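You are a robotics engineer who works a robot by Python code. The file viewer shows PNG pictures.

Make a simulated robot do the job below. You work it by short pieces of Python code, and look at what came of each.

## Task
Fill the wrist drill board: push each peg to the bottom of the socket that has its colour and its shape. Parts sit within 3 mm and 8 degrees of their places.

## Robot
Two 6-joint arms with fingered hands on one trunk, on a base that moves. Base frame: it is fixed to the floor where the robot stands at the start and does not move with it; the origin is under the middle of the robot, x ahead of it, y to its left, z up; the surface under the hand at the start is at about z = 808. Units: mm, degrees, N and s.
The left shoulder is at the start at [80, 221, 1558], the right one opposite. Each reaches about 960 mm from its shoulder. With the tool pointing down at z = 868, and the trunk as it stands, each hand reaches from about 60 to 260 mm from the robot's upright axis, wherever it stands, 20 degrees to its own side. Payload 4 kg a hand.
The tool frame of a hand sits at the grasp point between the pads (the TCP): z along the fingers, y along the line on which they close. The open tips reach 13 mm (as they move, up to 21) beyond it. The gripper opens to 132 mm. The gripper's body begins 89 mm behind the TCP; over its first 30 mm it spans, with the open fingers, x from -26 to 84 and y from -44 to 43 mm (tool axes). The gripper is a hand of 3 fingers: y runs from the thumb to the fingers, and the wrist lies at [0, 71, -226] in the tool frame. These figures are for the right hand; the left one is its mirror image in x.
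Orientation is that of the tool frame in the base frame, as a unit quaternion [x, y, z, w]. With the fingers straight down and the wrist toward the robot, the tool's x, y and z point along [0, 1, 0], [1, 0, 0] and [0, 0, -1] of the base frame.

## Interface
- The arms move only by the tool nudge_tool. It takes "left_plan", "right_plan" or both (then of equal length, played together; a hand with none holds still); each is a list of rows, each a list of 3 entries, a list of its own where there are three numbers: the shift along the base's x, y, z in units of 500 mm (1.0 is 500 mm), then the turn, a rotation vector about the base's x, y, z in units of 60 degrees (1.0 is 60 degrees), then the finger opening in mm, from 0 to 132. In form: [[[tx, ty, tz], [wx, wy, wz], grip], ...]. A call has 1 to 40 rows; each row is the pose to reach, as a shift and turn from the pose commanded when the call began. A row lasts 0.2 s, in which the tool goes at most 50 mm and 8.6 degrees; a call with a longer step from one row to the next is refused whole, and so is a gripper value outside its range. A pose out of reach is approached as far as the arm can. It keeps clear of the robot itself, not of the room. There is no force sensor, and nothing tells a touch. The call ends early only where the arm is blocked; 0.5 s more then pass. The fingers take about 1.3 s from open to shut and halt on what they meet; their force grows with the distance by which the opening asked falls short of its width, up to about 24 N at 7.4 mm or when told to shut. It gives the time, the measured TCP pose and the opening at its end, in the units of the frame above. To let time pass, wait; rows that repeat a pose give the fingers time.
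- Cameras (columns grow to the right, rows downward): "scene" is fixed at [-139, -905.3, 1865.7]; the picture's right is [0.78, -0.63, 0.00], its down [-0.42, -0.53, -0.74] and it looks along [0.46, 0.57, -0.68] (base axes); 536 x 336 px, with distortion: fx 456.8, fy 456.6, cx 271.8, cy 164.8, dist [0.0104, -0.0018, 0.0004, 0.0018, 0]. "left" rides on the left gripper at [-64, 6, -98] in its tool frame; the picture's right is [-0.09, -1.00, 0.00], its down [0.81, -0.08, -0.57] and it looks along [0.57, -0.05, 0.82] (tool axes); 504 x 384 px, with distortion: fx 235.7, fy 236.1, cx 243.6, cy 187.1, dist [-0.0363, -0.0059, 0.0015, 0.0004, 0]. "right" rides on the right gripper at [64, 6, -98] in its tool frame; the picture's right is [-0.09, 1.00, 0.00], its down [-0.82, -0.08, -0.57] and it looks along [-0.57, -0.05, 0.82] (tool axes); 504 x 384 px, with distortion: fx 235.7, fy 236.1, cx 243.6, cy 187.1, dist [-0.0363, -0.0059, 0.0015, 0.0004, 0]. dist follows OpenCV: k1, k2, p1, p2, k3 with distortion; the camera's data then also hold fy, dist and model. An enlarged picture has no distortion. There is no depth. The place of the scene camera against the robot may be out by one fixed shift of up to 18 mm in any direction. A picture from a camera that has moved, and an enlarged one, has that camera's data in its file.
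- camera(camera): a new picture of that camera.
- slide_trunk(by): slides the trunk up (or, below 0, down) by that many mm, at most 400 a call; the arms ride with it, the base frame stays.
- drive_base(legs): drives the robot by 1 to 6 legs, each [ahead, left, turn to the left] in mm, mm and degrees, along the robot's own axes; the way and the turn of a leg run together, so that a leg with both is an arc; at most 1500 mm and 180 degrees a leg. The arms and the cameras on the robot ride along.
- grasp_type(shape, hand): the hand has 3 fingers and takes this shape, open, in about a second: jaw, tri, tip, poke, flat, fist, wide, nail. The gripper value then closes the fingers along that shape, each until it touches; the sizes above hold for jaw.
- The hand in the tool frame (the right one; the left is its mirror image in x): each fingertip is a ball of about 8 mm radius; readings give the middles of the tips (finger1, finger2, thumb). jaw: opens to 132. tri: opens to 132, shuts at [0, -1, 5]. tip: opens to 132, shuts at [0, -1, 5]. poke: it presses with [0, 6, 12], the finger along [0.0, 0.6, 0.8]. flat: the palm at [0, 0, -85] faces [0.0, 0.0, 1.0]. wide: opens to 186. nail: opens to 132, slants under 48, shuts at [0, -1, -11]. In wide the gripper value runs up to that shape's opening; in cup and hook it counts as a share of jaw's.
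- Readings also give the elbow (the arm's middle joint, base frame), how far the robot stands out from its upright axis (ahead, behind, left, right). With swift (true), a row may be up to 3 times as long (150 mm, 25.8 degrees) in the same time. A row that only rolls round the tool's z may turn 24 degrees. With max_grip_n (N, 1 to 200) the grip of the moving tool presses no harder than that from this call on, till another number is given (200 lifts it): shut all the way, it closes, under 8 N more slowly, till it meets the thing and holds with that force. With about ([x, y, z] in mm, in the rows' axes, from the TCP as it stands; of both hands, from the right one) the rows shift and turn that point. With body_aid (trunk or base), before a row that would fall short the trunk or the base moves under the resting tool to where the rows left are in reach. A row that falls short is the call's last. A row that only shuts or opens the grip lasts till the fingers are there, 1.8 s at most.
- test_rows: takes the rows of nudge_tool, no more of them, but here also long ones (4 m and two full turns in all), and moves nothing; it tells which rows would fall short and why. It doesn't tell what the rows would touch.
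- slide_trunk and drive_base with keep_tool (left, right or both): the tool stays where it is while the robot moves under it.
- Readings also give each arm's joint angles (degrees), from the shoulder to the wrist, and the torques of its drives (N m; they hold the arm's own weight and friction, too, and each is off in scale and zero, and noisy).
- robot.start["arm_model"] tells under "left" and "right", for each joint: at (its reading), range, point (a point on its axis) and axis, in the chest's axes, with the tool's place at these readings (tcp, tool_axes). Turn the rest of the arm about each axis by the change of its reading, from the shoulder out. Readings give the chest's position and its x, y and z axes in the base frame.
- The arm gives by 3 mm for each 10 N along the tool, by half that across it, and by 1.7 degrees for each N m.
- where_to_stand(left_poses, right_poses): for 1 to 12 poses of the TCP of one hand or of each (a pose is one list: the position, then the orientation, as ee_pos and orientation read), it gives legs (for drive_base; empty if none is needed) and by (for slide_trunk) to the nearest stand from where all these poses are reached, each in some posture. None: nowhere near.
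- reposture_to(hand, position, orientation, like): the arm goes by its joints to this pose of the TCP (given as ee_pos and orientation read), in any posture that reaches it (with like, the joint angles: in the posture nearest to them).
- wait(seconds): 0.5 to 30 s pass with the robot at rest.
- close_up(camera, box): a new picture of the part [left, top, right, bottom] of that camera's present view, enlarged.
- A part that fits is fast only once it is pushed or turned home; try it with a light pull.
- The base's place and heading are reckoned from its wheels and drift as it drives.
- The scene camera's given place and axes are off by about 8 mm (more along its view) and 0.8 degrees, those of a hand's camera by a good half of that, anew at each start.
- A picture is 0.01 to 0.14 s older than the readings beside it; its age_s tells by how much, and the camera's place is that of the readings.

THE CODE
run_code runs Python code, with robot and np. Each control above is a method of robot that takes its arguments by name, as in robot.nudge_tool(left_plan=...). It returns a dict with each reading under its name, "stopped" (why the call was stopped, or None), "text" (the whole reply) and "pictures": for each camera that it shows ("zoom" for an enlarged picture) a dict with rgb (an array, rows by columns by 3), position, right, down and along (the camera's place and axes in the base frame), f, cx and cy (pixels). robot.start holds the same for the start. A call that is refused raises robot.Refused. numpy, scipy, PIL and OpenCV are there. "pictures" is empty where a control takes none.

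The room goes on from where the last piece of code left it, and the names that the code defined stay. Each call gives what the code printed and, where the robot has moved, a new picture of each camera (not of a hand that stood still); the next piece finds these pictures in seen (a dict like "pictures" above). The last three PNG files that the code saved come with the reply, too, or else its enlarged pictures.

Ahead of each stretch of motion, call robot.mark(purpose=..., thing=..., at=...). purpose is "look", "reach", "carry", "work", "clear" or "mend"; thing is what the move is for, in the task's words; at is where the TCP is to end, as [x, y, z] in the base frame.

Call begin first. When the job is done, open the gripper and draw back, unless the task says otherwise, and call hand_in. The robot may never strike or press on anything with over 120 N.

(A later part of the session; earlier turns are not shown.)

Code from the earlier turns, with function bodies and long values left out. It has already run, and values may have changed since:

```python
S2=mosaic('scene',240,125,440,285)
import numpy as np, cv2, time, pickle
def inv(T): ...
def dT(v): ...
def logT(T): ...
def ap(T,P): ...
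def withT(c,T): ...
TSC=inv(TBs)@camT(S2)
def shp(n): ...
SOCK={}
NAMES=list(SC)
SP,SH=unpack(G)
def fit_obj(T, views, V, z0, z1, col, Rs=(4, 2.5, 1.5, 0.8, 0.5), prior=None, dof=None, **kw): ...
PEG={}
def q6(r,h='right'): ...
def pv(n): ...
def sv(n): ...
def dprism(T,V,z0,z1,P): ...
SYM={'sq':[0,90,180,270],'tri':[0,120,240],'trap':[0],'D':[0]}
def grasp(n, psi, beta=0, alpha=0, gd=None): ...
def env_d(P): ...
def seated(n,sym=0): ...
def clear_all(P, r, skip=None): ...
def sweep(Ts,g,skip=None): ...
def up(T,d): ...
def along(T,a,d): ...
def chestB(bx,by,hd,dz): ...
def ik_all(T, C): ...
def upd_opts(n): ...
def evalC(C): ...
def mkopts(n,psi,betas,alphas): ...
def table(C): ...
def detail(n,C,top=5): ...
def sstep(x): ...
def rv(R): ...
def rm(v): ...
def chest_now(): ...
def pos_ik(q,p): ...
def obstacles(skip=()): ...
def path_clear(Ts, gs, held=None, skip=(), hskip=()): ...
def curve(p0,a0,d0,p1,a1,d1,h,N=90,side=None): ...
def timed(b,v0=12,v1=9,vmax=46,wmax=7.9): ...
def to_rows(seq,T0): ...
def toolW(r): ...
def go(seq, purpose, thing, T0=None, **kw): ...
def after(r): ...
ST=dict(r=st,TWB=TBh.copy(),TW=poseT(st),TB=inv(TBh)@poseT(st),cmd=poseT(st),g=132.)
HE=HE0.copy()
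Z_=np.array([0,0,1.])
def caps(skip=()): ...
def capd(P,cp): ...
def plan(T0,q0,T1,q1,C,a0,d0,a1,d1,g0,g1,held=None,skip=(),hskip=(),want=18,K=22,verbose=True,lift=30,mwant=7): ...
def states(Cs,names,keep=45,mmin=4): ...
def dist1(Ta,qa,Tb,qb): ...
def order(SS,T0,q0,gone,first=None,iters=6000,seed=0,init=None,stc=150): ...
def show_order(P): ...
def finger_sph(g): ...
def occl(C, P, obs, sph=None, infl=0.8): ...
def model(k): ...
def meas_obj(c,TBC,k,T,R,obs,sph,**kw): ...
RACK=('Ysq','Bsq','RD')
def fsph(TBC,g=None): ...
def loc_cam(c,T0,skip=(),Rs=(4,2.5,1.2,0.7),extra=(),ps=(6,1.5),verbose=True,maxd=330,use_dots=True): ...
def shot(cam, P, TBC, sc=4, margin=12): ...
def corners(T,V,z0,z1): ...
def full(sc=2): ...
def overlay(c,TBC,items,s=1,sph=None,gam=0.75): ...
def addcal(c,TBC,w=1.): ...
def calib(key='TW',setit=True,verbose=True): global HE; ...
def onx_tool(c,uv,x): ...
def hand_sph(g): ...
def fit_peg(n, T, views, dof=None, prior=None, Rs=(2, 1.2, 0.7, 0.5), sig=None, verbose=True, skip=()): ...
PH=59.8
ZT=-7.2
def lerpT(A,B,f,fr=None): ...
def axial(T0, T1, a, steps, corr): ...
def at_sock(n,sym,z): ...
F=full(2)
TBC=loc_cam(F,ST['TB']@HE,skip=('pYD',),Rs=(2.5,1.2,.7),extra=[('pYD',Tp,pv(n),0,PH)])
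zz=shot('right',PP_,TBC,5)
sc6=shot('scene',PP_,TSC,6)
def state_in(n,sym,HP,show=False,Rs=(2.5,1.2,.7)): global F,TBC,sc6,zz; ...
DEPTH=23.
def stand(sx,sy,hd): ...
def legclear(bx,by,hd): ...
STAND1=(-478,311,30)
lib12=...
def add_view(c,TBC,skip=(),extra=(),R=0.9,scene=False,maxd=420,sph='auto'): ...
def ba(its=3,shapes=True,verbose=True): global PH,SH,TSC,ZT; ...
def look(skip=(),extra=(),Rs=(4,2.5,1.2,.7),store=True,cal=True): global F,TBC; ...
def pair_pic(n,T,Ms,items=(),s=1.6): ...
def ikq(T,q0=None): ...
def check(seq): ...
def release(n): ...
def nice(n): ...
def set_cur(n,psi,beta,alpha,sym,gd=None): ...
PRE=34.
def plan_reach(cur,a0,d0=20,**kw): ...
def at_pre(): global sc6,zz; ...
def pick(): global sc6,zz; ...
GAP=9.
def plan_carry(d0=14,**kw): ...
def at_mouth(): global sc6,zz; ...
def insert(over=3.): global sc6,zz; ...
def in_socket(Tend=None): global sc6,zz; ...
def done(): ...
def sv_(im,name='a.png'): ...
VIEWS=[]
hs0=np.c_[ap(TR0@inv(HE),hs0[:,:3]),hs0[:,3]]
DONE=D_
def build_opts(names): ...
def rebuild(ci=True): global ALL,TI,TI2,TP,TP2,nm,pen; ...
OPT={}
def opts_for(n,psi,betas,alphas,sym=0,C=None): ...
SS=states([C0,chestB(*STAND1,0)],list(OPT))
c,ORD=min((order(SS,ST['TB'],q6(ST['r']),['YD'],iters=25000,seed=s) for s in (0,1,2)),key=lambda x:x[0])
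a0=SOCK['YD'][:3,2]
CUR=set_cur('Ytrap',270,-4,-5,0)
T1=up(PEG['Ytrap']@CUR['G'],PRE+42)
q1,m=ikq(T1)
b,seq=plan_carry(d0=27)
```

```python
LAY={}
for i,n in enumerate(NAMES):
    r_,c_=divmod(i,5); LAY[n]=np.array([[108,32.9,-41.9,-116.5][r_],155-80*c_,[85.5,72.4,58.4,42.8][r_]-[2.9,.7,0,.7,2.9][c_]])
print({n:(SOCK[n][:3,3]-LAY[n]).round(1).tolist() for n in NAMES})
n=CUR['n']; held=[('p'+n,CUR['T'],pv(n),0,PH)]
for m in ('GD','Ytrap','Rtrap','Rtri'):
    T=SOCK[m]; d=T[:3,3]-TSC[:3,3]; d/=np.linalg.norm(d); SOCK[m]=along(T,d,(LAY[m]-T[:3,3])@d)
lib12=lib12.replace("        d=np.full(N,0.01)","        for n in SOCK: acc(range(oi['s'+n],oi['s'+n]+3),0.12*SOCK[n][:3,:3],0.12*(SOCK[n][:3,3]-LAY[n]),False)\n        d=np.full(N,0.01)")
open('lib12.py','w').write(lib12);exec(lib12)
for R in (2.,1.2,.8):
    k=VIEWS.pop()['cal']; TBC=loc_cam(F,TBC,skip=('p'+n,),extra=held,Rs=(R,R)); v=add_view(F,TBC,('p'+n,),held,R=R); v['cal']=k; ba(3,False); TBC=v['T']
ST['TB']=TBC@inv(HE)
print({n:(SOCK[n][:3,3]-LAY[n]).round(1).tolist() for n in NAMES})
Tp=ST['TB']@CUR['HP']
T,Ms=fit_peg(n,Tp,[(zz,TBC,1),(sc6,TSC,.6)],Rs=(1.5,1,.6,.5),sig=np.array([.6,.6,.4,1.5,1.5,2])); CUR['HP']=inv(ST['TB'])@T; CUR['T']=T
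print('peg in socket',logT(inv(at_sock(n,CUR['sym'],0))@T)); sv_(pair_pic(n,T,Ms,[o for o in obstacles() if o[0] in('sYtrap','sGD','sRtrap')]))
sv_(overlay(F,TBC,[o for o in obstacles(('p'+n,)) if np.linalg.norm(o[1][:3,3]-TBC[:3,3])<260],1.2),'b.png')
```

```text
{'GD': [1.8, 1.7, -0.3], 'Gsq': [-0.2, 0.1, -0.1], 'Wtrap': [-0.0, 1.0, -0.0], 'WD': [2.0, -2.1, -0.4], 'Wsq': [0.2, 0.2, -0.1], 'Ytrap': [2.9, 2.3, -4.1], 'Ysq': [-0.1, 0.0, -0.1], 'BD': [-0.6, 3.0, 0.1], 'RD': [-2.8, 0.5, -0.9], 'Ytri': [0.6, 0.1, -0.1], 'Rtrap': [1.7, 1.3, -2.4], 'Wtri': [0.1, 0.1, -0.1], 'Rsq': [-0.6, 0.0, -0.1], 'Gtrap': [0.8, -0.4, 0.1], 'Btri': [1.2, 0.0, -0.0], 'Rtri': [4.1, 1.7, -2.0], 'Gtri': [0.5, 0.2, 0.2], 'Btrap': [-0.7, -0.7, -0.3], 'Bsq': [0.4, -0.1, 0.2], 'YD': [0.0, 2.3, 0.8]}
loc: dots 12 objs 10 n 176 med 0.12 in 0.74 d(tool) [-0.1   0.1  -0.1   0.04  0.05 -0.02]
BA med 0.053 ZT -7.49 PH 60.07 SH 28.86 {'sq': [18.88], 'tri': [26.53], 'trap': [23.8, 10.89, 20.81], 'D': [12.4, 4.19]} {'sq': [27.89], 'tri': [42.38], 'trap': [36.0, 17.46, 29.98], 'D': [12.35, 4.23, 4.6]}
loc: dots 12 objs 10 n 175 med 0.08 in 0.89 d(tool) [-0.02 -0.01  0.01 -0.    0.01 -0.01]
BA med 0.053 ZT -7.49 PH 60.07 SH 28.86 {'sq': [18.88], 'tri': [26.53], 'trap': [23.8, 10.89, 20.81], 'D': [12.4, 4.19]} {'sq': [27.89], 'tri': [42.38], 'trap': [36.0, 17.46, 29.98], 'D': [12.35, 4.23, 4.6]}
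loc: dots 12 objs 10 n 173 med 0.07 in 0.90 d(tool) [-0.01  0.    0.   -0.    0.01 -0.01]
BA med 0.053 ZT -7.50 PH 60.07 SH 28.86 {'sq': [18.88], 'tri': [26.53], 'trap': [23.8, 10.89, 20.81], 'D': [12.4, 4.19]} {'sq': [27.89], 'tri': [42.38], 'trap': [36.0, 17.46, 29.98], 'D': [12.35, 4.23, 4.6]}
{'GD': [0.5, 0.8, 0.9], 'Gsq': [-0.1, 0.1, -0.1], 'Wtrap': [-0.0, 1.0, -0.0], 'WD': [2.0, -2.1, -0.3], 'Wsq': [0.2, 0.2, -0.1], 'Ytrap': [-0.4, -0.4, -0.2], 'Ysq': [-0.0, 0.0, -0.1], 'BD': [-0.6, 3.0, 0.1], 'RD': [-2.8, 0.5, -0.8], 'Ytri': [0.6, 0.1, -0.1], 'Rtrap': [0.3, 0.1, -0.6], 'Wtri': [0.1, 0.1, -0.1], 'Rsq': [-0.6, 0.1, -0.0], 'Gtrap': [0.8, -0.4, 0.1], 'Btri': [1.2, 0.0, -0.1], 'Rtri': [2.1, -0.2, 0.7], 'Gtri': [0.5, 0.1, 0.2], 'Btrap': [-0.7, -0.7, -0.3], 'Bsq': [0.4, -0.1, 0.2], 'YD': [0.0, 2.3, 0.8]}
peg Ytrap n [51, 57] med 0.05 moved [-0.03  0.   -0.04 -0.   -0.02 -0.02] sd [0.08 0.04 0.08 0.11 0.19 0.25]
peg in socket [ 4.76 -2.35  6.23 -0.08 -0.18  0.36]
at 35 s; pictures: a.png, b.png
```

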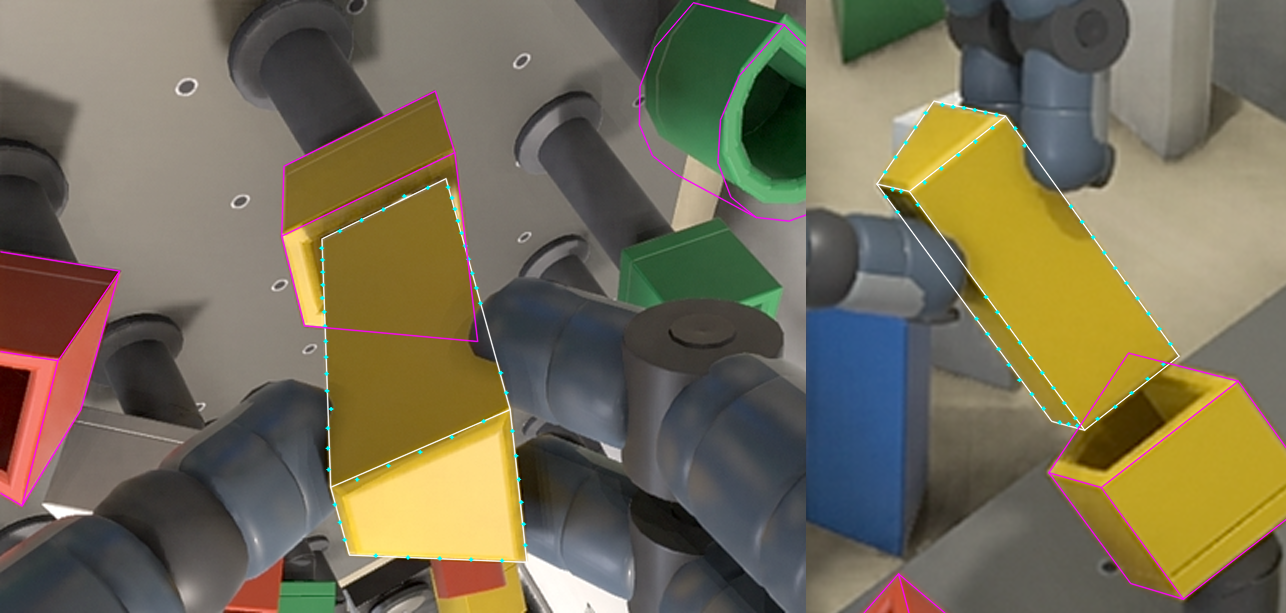

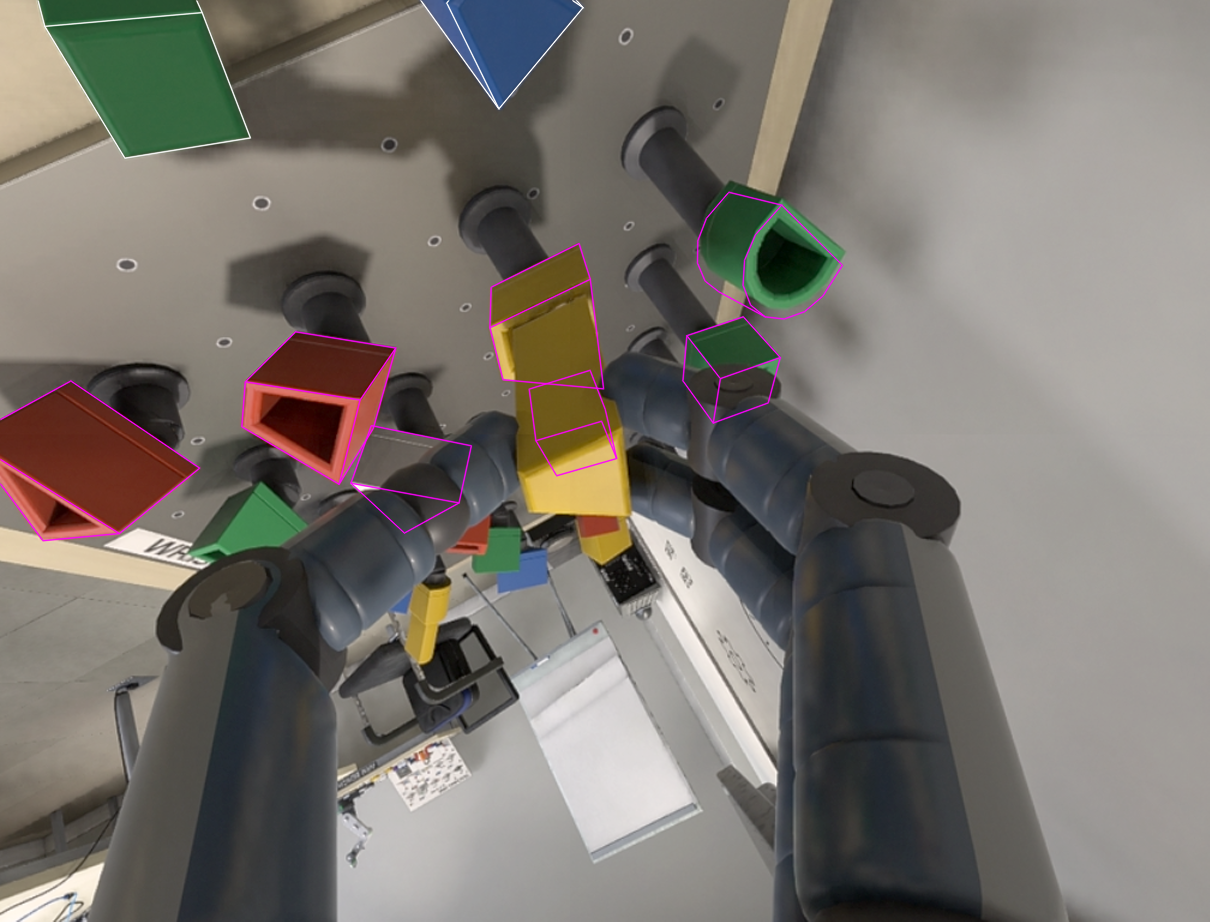

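```python
print({m:(inv(SOCK[m])@np.r_[LAY[m],1])[:3].round(1).tolist() for m in NAMES if shp(m) in('D','trap')})
for m in NAMES:
    if shp(m)=='D': LAY[m]=LAY[m]-2.9*SOCK[m][:3,1]
    if shp(m)=='trap': LAY[m]=LAY[m]+1.0*SOCK[m][:3,1]
m='GD';T=SOCK[m]; d=T[:3,3]-TSC[:3,3]; d/=np.linalg.norm(d); T=along(T,d,(LAY[m]-T[:3,3])@d)
SOCK[m],_=fit_obj(T,[withT(S2,TSC),withT(F,TBC)],sv(m),-SH,0,'G',Rs=(3,2,1.5,1,.7)); print(SOCK[m][:3,3]-LAY[m],SOCK[m][:3,2])
k=VIEWS.pop()['cal']; v=add_view(F,TBC,('p'+n,),held); v['cal']=k
D_=DONE;DONE={};VIEWS.pop(1);VIEWS.insert(1,None);v2=add_view(S2,TSC,scene=True,sph=hs0,R=1.0);VIEWS[1]=VIEWS.pop();DONE=D_
ba(3,True); TBC=v['T'];ST['TB']=TBC@inv(HE);print(SOCK[m][:3,3]-LAY[m],SOCK[m][:3,2])
T,Ms=fit_peg(n,ST['TB']@CUR['HP'],[(zz,TBC,1),(sc6,TSC,.6)],Rs=(.6,.5)); CUR['HP']=inv(ST['TB'])@T; CUR['T']=T
print('peg in socket',logT(inv(at_sock(n,CUR['sym'],0))@T))
sv_(overlay(F,TBC,[o for o in obstacles(('p'+n,)) if o[0]=='sGD'],2)[250:600,1100:1500],'b.png')
lib12=lib12.replace("zs=np.array([min(5,z0-1),1,-3,-9,-16,-22,ze]); Ts=axial(ST['TB'],Tend,a,(z0-zs)/(z0-ze),[1]*7)","lat=np.linalg.norm(logT(inv(at_sock(n,sym,0))@CUR['T'])[:2]); zs=np.array(([min(5,z0-1),1] if lat<2.5 else [min(6,z0-.7),3.5,.5])+[-3,-9,-16,-22,ze]); Ts=axial(ST['TB'],Tend,a,(z0-zs)/(z0-ze),[1]*8)")
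open('lib12.py','w').write(lib12);exec(lib12)
sv_(insert())
```

```text
{'GD': [0.1, 0.5, -1.2], 'Wtrap': [-0.1, -0.9, 0.1], 'WD': [0.2, 2.9, -0.0], 'Ytrap': [0.3, -0.4, 0.3], 'BD': [-0.3, 3.0, -0.3], 'RD': [-0.1, 2.9, 0.1], 'Rtrap': [-0.4, -0.3, 0.5], 'Gtrap': [-0.2, -0.9, 0.2], 'Btrap': [0.0, -1.0, -0.2], 'YD': [1.7, 1.6, 0.7]}
[ 0.11  0.16 -0.24] [-0.08  0.5   0.86]
BA med 0.052 ZT -7.51 PH 60.07 SH 28.85 {'sq': [18.89], 'tri': [26.54], 'trap': [23.85, 10.82, 20.8], 'D': [12.38, 4.25]} {'sq': [27.89], 'tri': [42.35], 'trap': [36.04, 17.46, 29.94], 'D': [12.34, 4.26, 4.6]}
[ 0.11  0.17 -0.21] [-0.08  0.5   0.86]
peg Ytrap n [51, 57] med 0.05 moved [ 0.    0.01  0.01  0.01  0.   -0.02] sd [0.08 0.04 0.08 0.12 0.18 0.26]
peg in socket [ 4.77 -2.35  6.25 -0.06 -0.18  0.36]
t 37.3 lag(tool) [-0.77 -1.42 -3.75 -0.07  0.08 -0.38] open 18.3 q [-27.3  36.2  37.  -17.2 -99.2  40.3] chest z 1516.2
dtq [ 1.93 -1.64  0.12 -0.6  -0.09  0.19 -0.14] give [ 0.99  2.3  -4.04]
loc: dots 9 objs 10 n 155 med 0.07 in 0.95 d(tool) [-0.71 -0.27  1.08 -0.07  0.07  0.02]
tool vs target [ 0.11  0.76 -2.75 -0.15  0.15 -0.29]
peg Ytrap n [34, 31] med 0.06 moved [ 0.43  0.06  0.33  0.18 -0.63 -0.03] sd [0.23 0.08 0.09 0.22 0.55 0.42]
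PEG IN SOCKET [  1.18  -0.41 -22.87   0.05  -0.74   0.28]
at 37 s; pictures: scene, right, b.png, a.png
```

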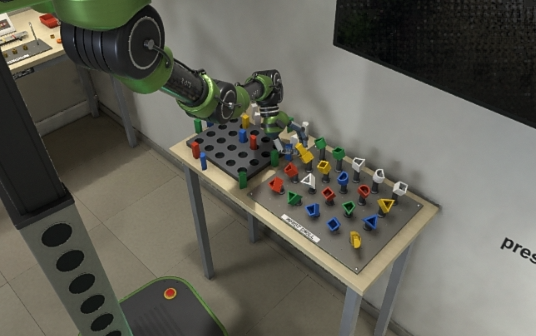

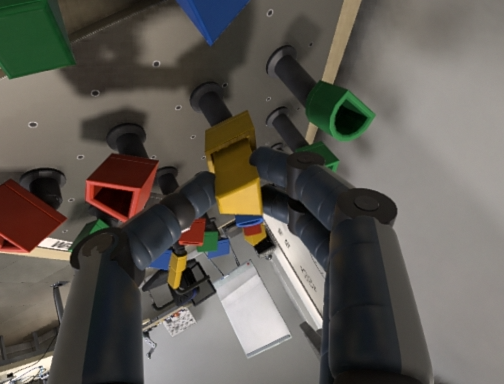

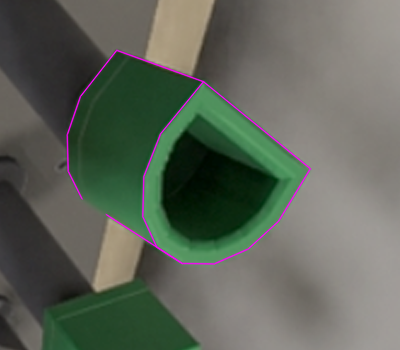

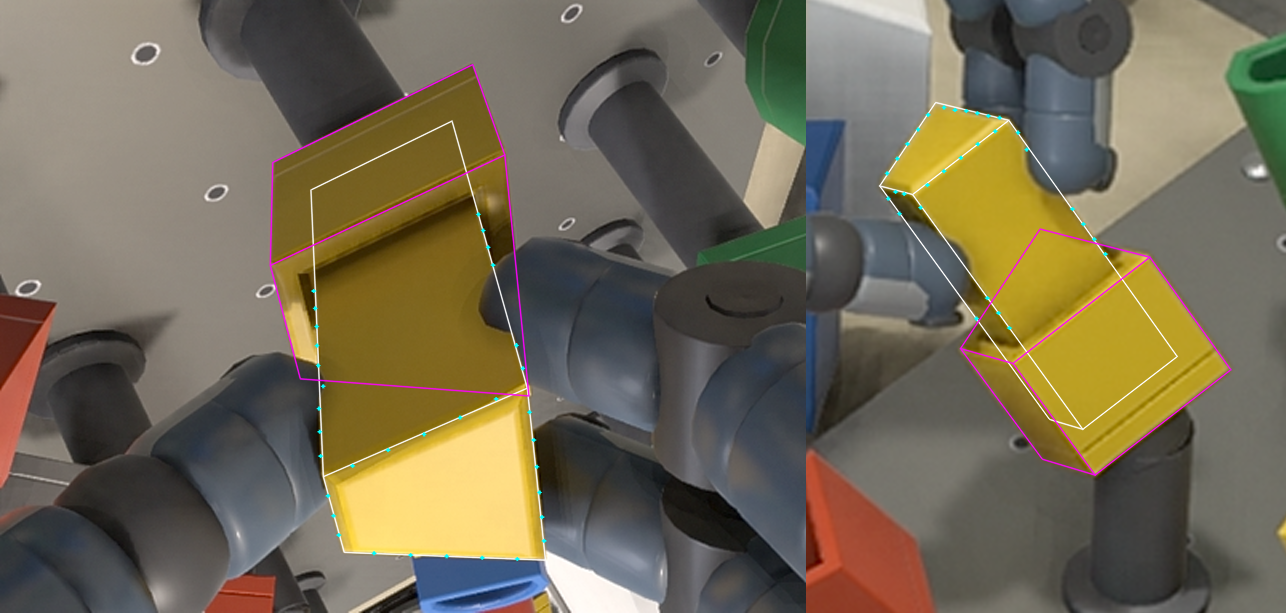

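```python
done()
calib()
def replan(stands,rebuild_all=False,seeds=(0,1,2),iters=20000,**kw):
    global OPT,SS,ORD
    rem=[n for n in PEG if n not in DONE]
    if rebuild_all: OPT={};build_opts(rem)
    OPT={n:OPT[n] for n in rem}
    for n in rem: upd_opts(n)
    rebuild(); SS=states(stands,rem); print({n:len(v) for n,v in SS.items() if len(v)<2})
    c,ORD=min((order(SS,ST['TB'],q6(ST['r']),list(DONE),iters=iters,seed=s,**kw) for s in seeds),key=lambda x:x[0]);print(c);show_order(ORD)
replan([chest_now(),chestB(*STAND1,0)],True)
```

```text
t 38.4 lag(tool) [-1.7  -3.35 -0.79 -0.07  0.08 -0.38] open 35.6 q [-27.2  36.1  36.9 -17.3 -98.9  40.3] chest z 1516.1
TW HE [ 5.41  4.65 -0.46  0.15 -0.1   0.1 ] TWB [ 616.29 -247.92  808.93   -0.04    0.02    7.16] rms [0.2  0.39 0.54 0.06 0.04 0.04]
{}
24511.252664881868
Gsq st 0 psi 180 b 0 a -4 sym 90 m 9 [-28  38  30 -28 -91 -49] [ -12   31   53  -28  -45 -159] env 18 41 [] []
Bsq st 0 psi 270 b 0 a -4 sym 270 m 20 [ -39   32   40  -20  -39 -146] [  32   -9   91    4  -47 -102] env 13 38 [] []
BD st 0 psi 270 b 0 a -4 sym 0 m 20 [-56  14  69 -36 -86 -83] [ -1  15  75 -36 -69 -87] env 18 84 [] []
Btrap st 0 psi 90 b 0 a -4 sym 0 m 9 [-26  44  19 -41 -62 -81] [ 27 -16  90  79 -58  49] env 18 36 ['YD'] []
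RD st 0 psi 0 b 0 a -4 sym 0 m 18 [-29  33  38  38 -56 103] [ 25  34  42  54 -90  54] env 10 76 ['Bsq'] []
Gtrap st 1 psi 90 b -10 a -4 sym 0 m 7 [-24  13  62  35 -56 129] [  88   -6   91    2 -103  -43] env 16 57 [] []
WD st 1 psi 180 b -15 a -4 sym 0 m 13 [  7  16  58 -37 -86 -44] [ 74  34  36  49 -96  86] env 8 10 [] []
Rtri st 1 psi 90 b 0 a -4 sym 0 m 20 [  6  17  57  35 -86  69] [-34 -31  98 -14 -83  91] env 14 26 [] []
Rsq st 1 psi 90 b 0 a -4 sym 0 m 11 [-30  -1  81  32 -96  63] [ 77 -20 104   4 -93 -33] env 18 57 [] []
Gtri st 1 psi 210 b -10 a -4 sym 240 m 14 [  1  21  50 -33 -90 -41] [ 59 -44 107  17 -56  16] env 15 34 [] []
GD st 1 psi 0 b 10 a -4 sym 0 m 7 [  20  -29  102   26 -100   28] [   4   10   67  -66  -89 -102] env 20 46 [] []
Wsq st 1 psi 180 b 0 a -4 sym 0 m 8 [-13  28  41 -39 -59 -95] [  78   29   48   13  -62 -164] env 18 28 [] []
Wtri st 1 psi 210 b 0 a -4 sym 0 m 25 [  10    1   78  -35  -65 -107] [ 17 -36 101 -80 -52 -60] env 18 57 [] []
Btri st 1 psi 210 b 0 a 2 sym 240 m 9 [-35  22  48 -44 -75 -78] [  95   23   49   -3 -101  -80] env 18 53 ['Gtrap'] []
Ysq st 1 psi 180 b 0 a -4 sym 0 m 6 [-15  24  48 -25 -97 -43] [ 21 -19 100 -56 -76 -69] env 15 77 [] []
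Rtrap st 1 psi 270 b 0 a -4 sym 0 m 25 [ -8  31  35 -38 -72 -73] [ -2 -25 103  -8 -83  72] env 12 47 ['Wsq'] []
Wtrap st 1 psi 90 b 0 a -4 sym 0 m 23 [  1  22  50  36 -81  71] [  46    2   89  -33  -74 -106] env 14 7 ['Rtri', 'Ysq'] []
Ytri st 1 psi 210 b -10 a -4 sym 0 m 6 [-17  34  29 -43 -55 -74] [  93   15   63   29  -61 -166] env 22 68 [] []
at 38 s; pictures: scene, right
```

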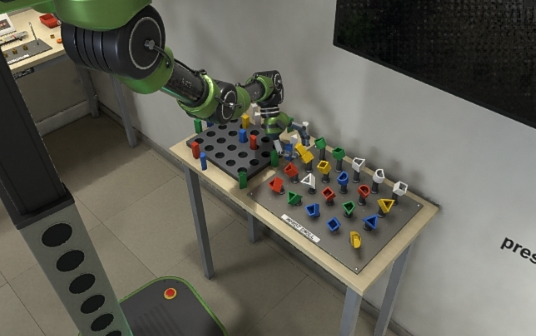

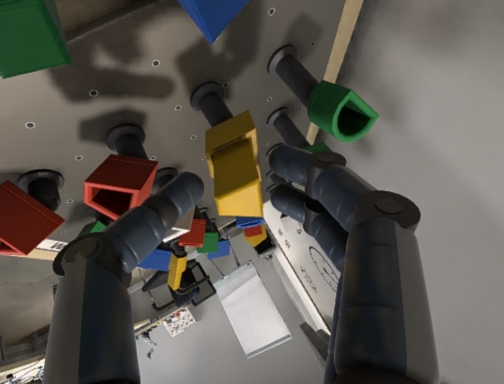

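```python
def nxt(s=None,run=True,**kw):
    global CUR,b,seq
    a0=SOCK[CUR['n']][:3,2]
    if s is None: s=[s for s in ORD if s['l']['n'] not in DONE][0]
    l=s['l'] if 'l' in s else s; cur=set_cur(l['n'],l['psi'],l['beta'],l['alpha'],l['sym'],l.get('gd'))
    b,seq=plan_reach(cur,a0,27,**kw); ok=check(seq) and b['low'][0][0]>6 and b['reach']<1 and np.abs(b['q'][:,4]).min()>12
    print(cur['n'],len(seq),'rows','ok' if ok else 'NOT RUN')
    if ok and run:
        CUR=cur; go(seq,'reach',nice(cur['n'])); return at_pre()
def carry(d0=27,**kw):
    global b,seq
    b,seq=plan_carry(d0=d0,**kw); ok=check(seq) and b['low'][0][0]>8 and b['reach']<1 and np.abs(b['q'][:,4]).min()>12
    print(len(seq),'rows','ok' if ok else 'NOT RUN')
    if ok: go(seq,'carry',nice(CUR['n'])); return at_mouth()
im=nxt()
if im is not None: sv_(im)
```

```text
plan L 112 (direct 85) rot 92 (direct 91) margin 7 minJ6 99 reach 0.0 low [(9.4, 'iYtrap', 12), (19.0, 'pGsq', 88), (33.1, 'sRtrap', 12)] ends [(5.8, 'iYtrap'), (10.6, 'sYtrap'), (11.3, 'sRtrap')] q1 [-27.73  33.46  44.91 -28.93 -99.65 -53.66]
Gsq 14 rows ok
t 42.1 lag(tool) [ 2.35 -2.43  0.64 -0.13  0.1  -0.05] open 28.7 q [-27.7  33.9  44.  -28.7 -99.5 -53.4] chest z 1516.1
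loc: dots 12 objs 16 n 293 med 0.10 in 0.91 d(tool) [ 0.54 -0.07  0.36  0.12 -0.   -0.18]
peg Gsq n [50, 62] med 0.06 moved [-0.08 -0.04  0.   -0.   -0.    0.53] sd [0.05 0.06 0.39]
tool vs target [-0.77 -0.66  0.59  0.05 -0.01  0.69]
clear [(17.9, 'env'), (23.4, 'sRtrap'), (27.3, 'iYtrap')]
at 42 s; pictures: scene, right, a.png
```

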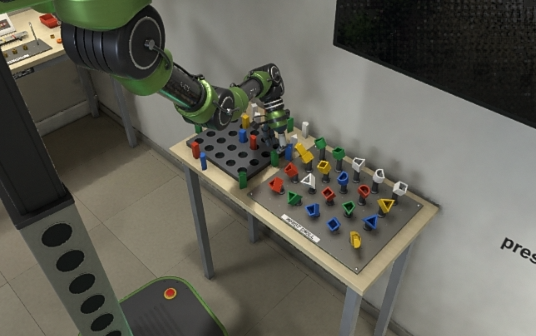

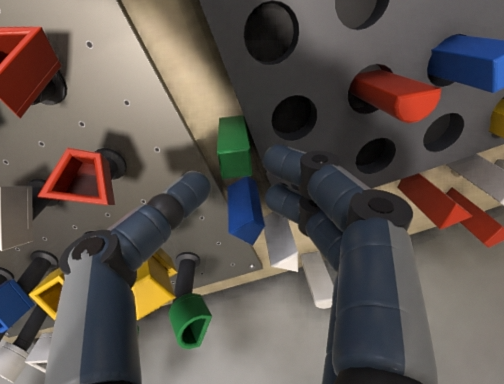

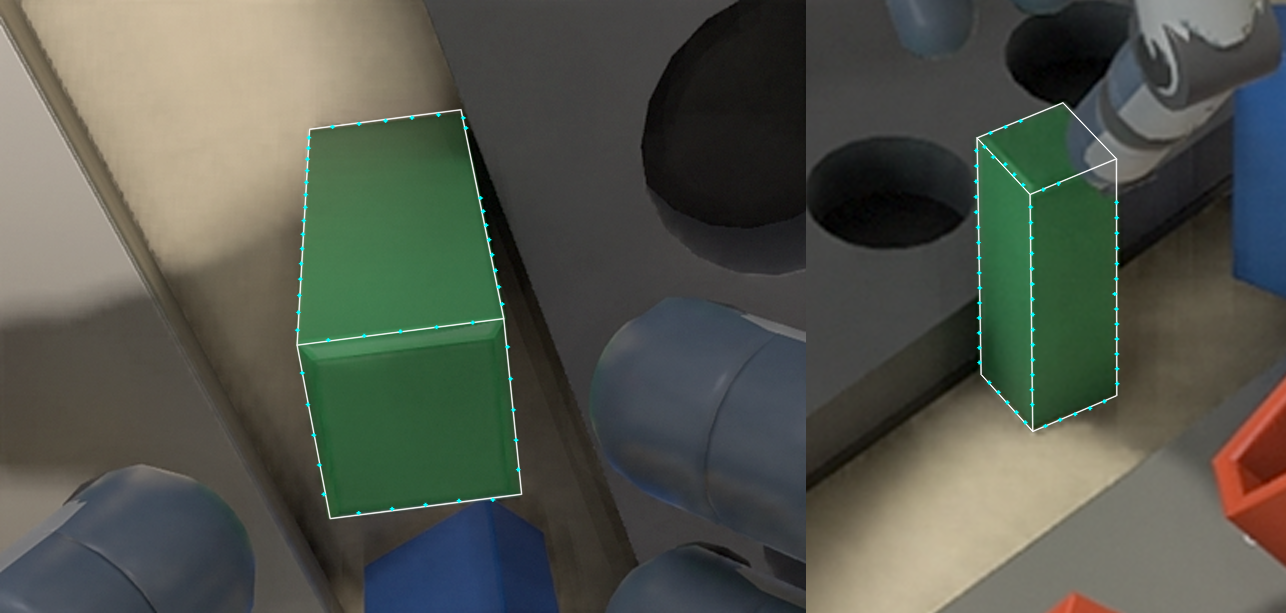

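```python
sv_(pick())
```

```text
t 45.2 lag(tool) [ 2.17 -0.93 -1.03  0.04  0.21  0.18] open 15.1 q [-27.9  38.6  29.7 -28.5 -91.  -49.1] chest z 1516.1
[[12.2, 16.4, 4.6], [-12.0, 11.3, 3.3], [-0.2, -12.0, 2.7]] w 18.5
loc: dots 10 objs 10 n 175 med 0.09 in 0.95 d(tool) [ 0.38 -0.8   1.4   0.12 -0.04 -0.22]
tool vs target [-0.37  0.74 -0.64  0.17  0.07  0.19]
peg Gsq n [50, 64] med 0.07 moved [-2.91 -0.98  3.18  3.   -4.23 11.15] sd [0.06 0.08 0.14 0.16 0.13 0.36]
in hand [  2.6    3.81  -2.15   4.07  -2.31 -11.51]
at 45 s; pictures: scene, right, a.png
```

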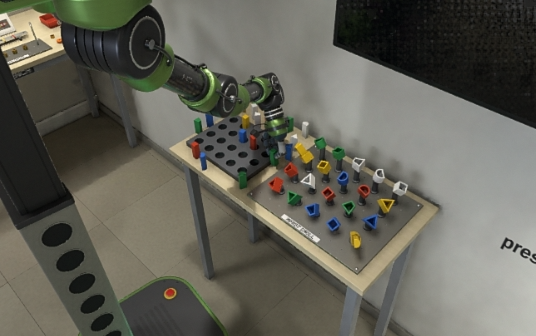

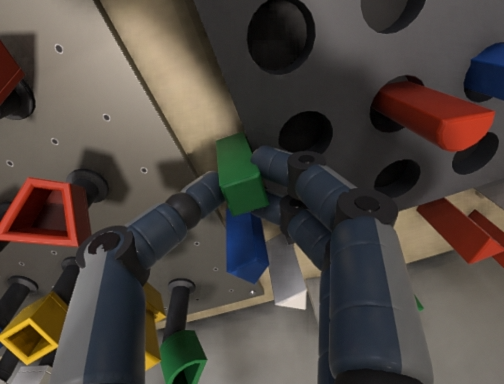

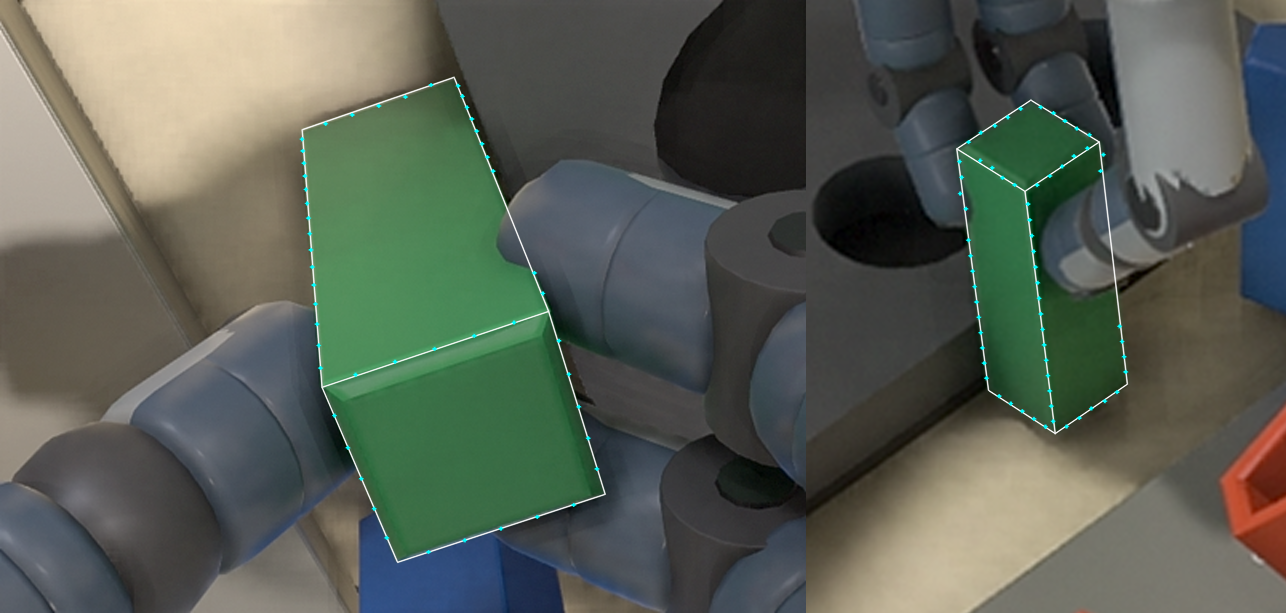

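```python
def sym_opts():
    n=CUR['n'];HP=CUR['HP']
    for sym in SYM[shp(n)]:
        Ts=np.array([at_sock(n,sym,z_)@inv(HP) for z_ in (GAP,-DEPTH-3)]);q,m=ik_all(Ts,chest_now())
        cl=path_clear(Ts,[CUR['o']+6]*2,skip=('p'+n,)); print(sym,m[:,0].round(),q[0,0].round(),min((round(float(d.min())),k) for k,d in cl.items()))
sym_opts()
HP=CUR['HP'];zc=(4-HP[2,3])/HP[2,2];print(ap(HP,np.c_[pv('Gsq'),[zc]*4]))
```

```text
0 [-30. -30.] [-15.  67.   0. -42. -87. -52.] (-11, 'env')
90 [27. 28.] [ -15.   36.   49.  -36.  -56. -145.] (10, 'sGsq')
180 [44. 34.] [-10.  34.  54.  15. -70. 104.] (10, 'sGsq')
270 [  8. -30.] [-10.  54.  18.   1. -96.  23.] (-21, 'env')
[[13.31 10.3   5.67]
 [ 9.64 -8.03  2.95]
 [-8.85 -4.24  2.33]
 [-5.18 14.09  5.05]]
at 45 s; pictures: none, as the robot has not moved
```

```python
im=carry()
if im is not None: sv_(im); print(ST['r']['right_fingertips'])
```

```text
margins 27 28
plan L 272 (direct 215) rot 88 (direct 87) margin 16 minJ6 56 reach 0.0 low [(17.2, 'henv', 12), (17.2, 'hiYtrap', 43), (20.2, 'hsGsq', 88)] ends [(-3.8, 'henv'), (9.0, 'hsGsq'), (17.7, 'env')] q1 [ -14.98   35.63   49.22  -36.33  -56.02 -145.08]
14 rows ok
t 49.1 lag(tool) [ 3.63 -0.36  1.75 -0.37  0.32  0.15] open 13.2 q [ -15.    36.    48.5  -36.6  -56.3 -144.8] chest z 1516.1
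loc: dots 12 objs 12 n 264 med 0.07 in 0.93 d(tool) [-0.34  2.38 -0.49  0.26 -0.03 -0.02]
peg Gsq n [43, 60] med 0.05 moved [-0.09 -0.52 -0.53 -1.59  1.66  0.98] sd [0.05 0.09 0.11 0.15 0.12 0.33]
peg in socket [-1.14 -3.04  8.18 -1.6   1.93  0.8 ]
[[11.0, 14.7, 4.8], [-11.8, 10.4, 4.6], [-0.2, -13.0, 2.7]]
at 49 s; pictures: scene, right, a.png
```

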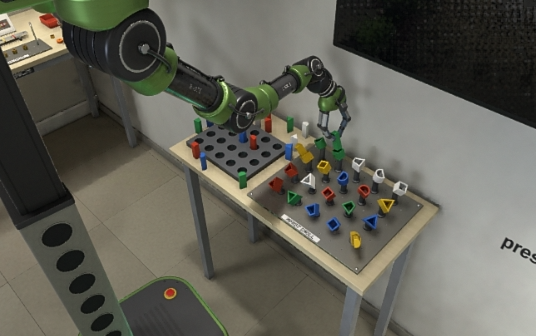

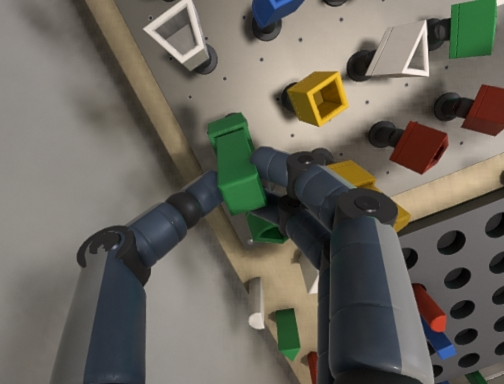

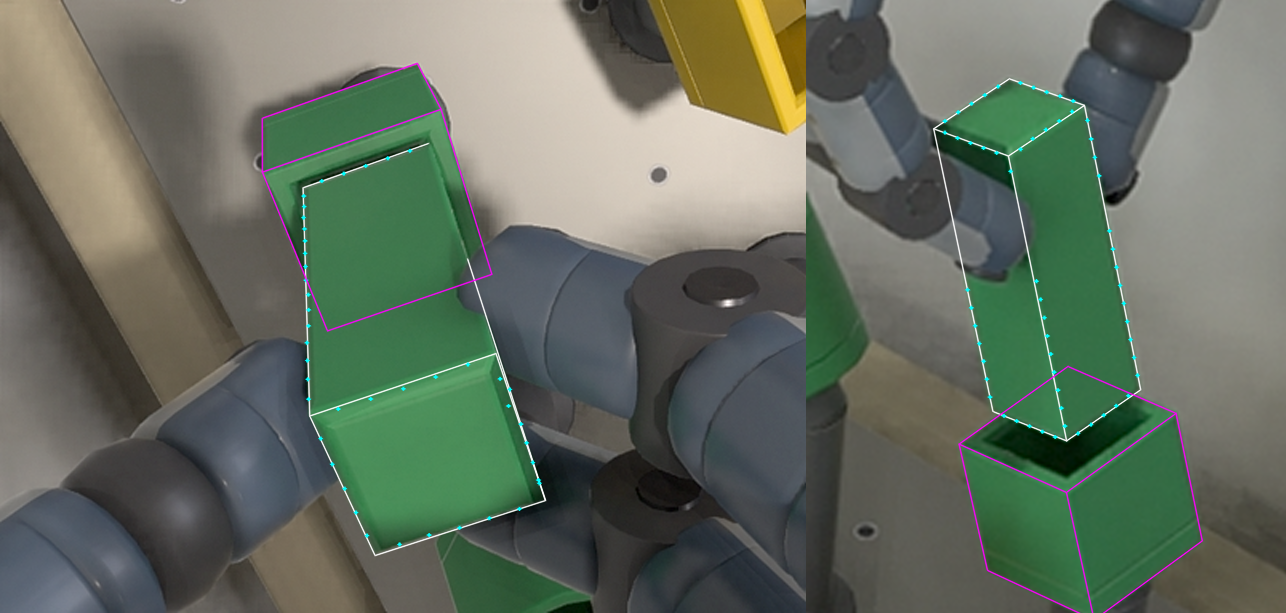

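```python
sv_(insert())
```

```text
t 51.3 lag(tool) [ 1.46  1.88 -0.85  0.02  0.26  0.05] open 14.0 q [ -13.9   36.4   42.6  -38.7  -49.1 -139.8] chest z 1516.6
dtq [ 0.66 -2.29 -0.16 -0.99  0.24  0.11  0.14] give [-2.17  2.23 -2.6 ]
loc: dots 10 objs 10 n 209 med 0.07 in 0.96 d(tool) [ 1.39  0.05 -0.88  0.01 -0.05  0.01]
tool vs target [-0.42 -0.06 -2.85  0.14 -0.1  -0.07]
peg Gsq n [33, 34] med 0.05 moved [-0.03 -0.12  0.31  0.37  0.35  0.13] sd [0.12 0.24 0.19 0.54 0.3  0.42]
PEG IN SOCKET [  0.41   0.55 -22.89   0.45   0.18   0.19]
at 51 s; pictures: scene, right, a.png
```

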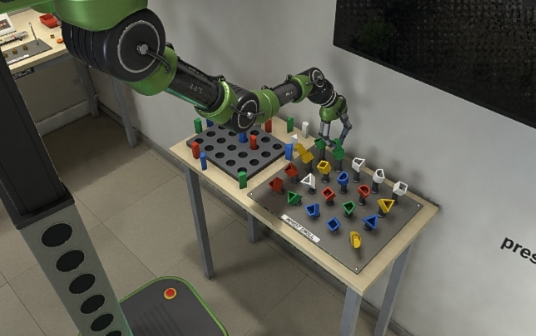

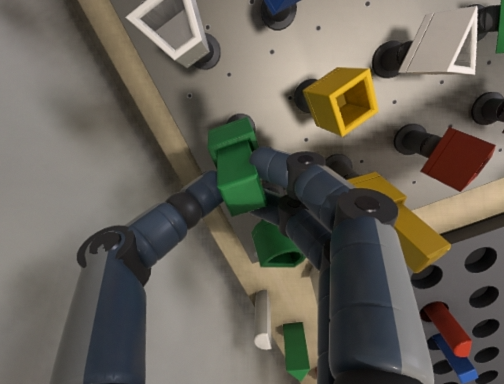

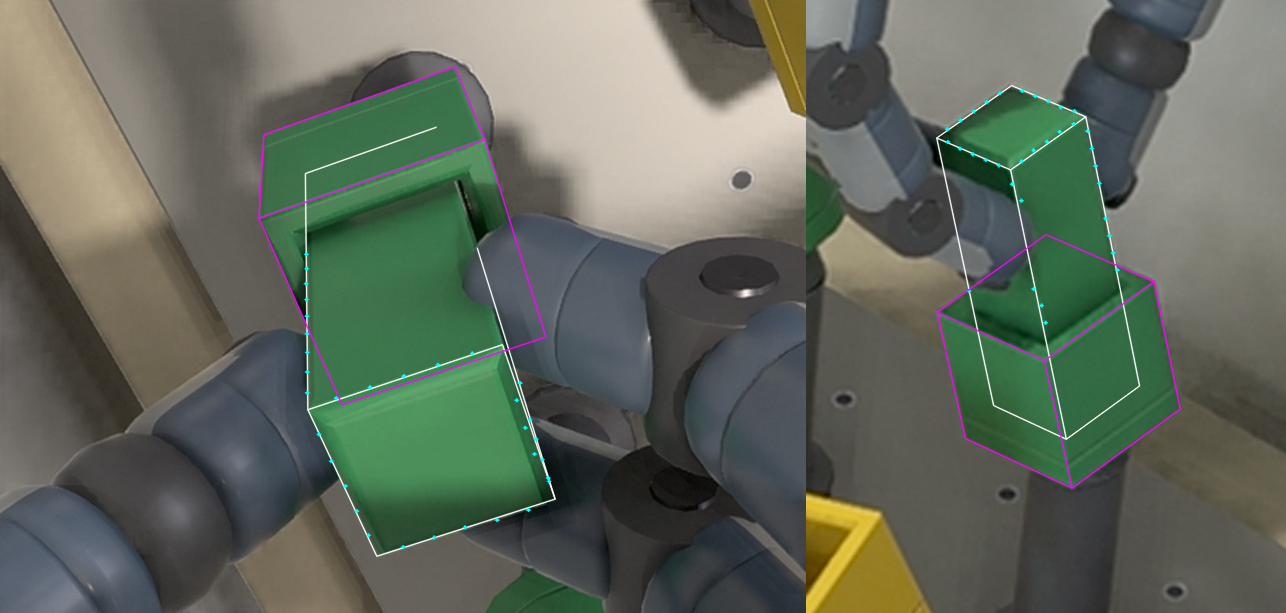

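```python
done(); im=nxt()
if im is not None: sv_(im); print(logT(CUR['T']))
```

```text
t 52.6 lag(tool) [ 2.99  1.   -1.04 -0.14  0.28  0.03] open 34.4 q [ -13.9   36.4   42.4  -38.8  -49.  -139.7] chest z 1516.5
plan L 374 (direct 342) rot 34 (direct 34) margin 22 minJ6 47 reach 0.0 low [(15.0, 'iGsq', 12), (23.5, 'pBsq', 88), (25.9, 'iYtrap', 38)] ends [(3.7, 'iGsq'), (13.1, 'pBsq'), (13.3, 'sGsq')] q1 [ -39.69   29.59   51.01  -17.44  -46.99 -149.22]
Bsq 12 rows ok
t 55.5 lag(tool) [ 0.98  5.07 -0.32  0.03  0.17  0.24] open 28.5 q [ -39.8   29.    52.   -17.4  -47.3 -149.1] chest z 1516.6
loc: dots 0 objs 7 n 155 med 0.08 in 0.89 d(tool) [-0.87 -0.29  0.   -0.12  0.1  -0.24]
peg Bsq n [5, 36] med 0.03 moved [-0.2  -0.14  0.64  1.32  0.78 -0.11] sd [1.01 1.21 1.04 1.28 1.01 0.63]
tool vs target [-2.08  1.17  2.37 -1.3   0.81 -0.07]
clear [(14.8, 'env'), (20.8, 'pRD'), (26.6, 'pYsq')]
[ -6.01 403.46  -7.28   2.78  -0.13 -79.97]
at 56 s; pictures: scene, right, a.png
```

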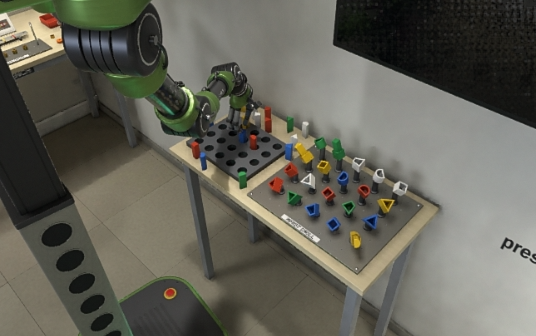

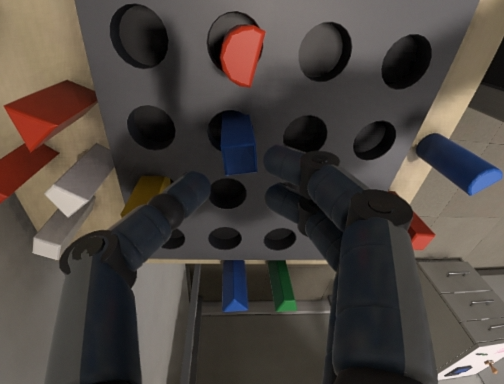

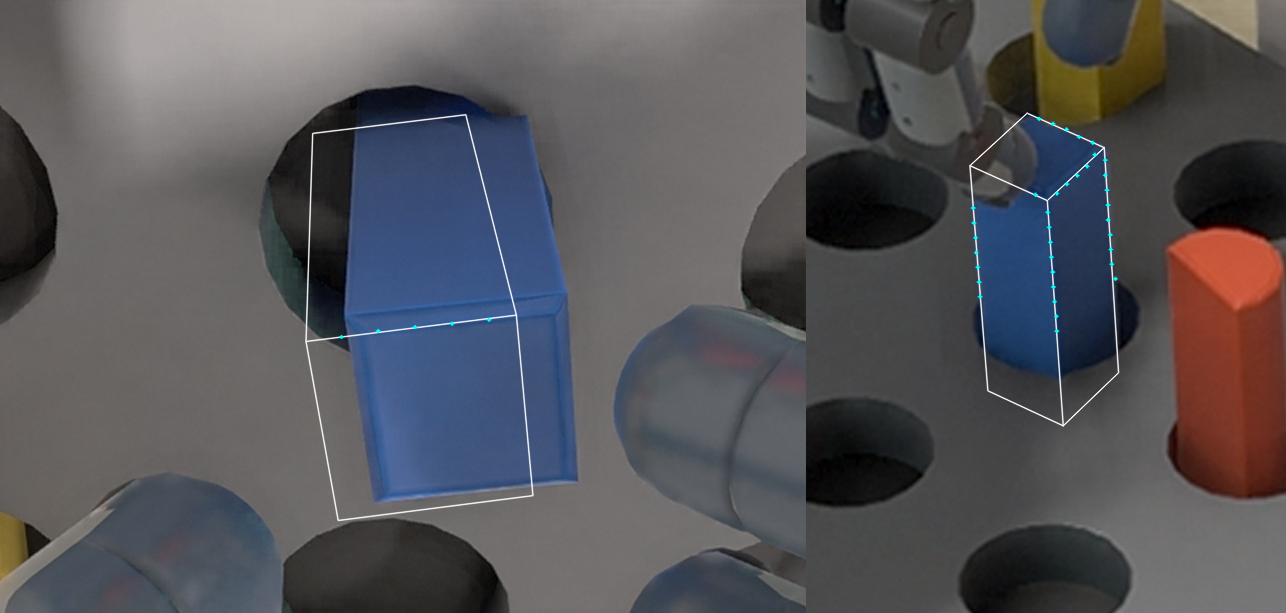

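```python
for v in VIEWS:
    if not v['scene']: v['B']=[(k,M) for k,M in v['B'] if not(k[0]=='p' and k[1:] in RACK)]
for m in RACK:
    T=PEG[m]; c_=ap(T,[0,0,50]); d=c_-TSC[:3,3]; d/=np.linalg.norm(d); c_=c_+d*(ZT+4+50-c_[2])/d[2]
    PEG[m]=dT([c_[0],c_[1],ZT+4,0,0,logT(T)[5]])
lib12=lib12.replace("w*(T[2,3]-ZT)]),False); w=0.1 if n in RACK else 5","w*(T[2,3]-ZT-(4 if n in RACK else 0))]),False); w=2 if n in RACK else 5").replace("w=0.02 if n in RACK","w=0.1 if n in RACK").replace("dof=None if n in RACK","dof=[0,1,2,5] if n in RACK")
open('lib12.py','w').write(lib12);exec(lib12)
for R in (2.,1.2,.8):
    k=VIEWS.pop()['cal']; TBC=loc_cam(F,TBC,Rs=(R,R)); v=add_view(F,TBC,R=R); v['cal']=k; ba(3,False,False); TBC=v['T']
ST['TB']=TBC@inv(HE)
for m in RACK: print(m,logT(PEG[m]))
n='Bsq';T,Ms=fit_peg(n,PEG[n],[(zz,TBC,1),(sc6,TSC,.6)],dof=[0,1,2,5],Rs=(1.5,.8,.5)); CUR['T']=T
print('tool vs target',logT(inv(up(T@CUR['G'],PRE))@ST['TB']),'vs reading',logT(inv(inv(ST['TWB'])@ST['TW'])@ST['TB']))
sv_(pair_pic(n,T,Ms));sv_(overlay(F,TBC,[o for o in obstacles() if np.linalg.norm(o[1][:3,3]-TBC[:3,3])<330 and o[0][0]=='p' and ap(inv(TBC),o[1][:3,3])[2]>60],1.2),'b.png')
```

```text
loc: dots 0 objs 10 n 201 med 0.10 in 0.87 d(tool) [ 0.05 -0.2  -0.1  -0.09  0.04 -0.07]
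loc: dots 0 objs 10 n 198 med 0.07 in 0.89 d(tool) [-0.01 -0.04 -0.06 -0.01  0.02 -0.01]
loc: dots 0 objs 10 n 196 med 0.05 in 0.91 d(tool) [ 0.01 -0.05 -0.   -0.01  0.   -0.01]
Ysq [ 53.33 449.81  -2.93   0.    -0.02 -89.04]
Bsq [-11.4  396.96  -2.82   0.01   0.01 -79.7 ]
RD [-11.58 345.8   -2.5    0.02  -0.02 -99.55]
peg Bsq n [38, 36] med 0.08 moved [ 0.06 -0.12 -0.18 -0.    0.   -0.86] sd [0.12 0.05 0.27 0.43]
tool vs target [-6.36 -3.65  6.33  0.77 -0.67 -0.71] vs reading [-0.91 -0.13  0.03 -0.1   0.11 -0.19]
at 56 s; pictures: a.png, b.png
```

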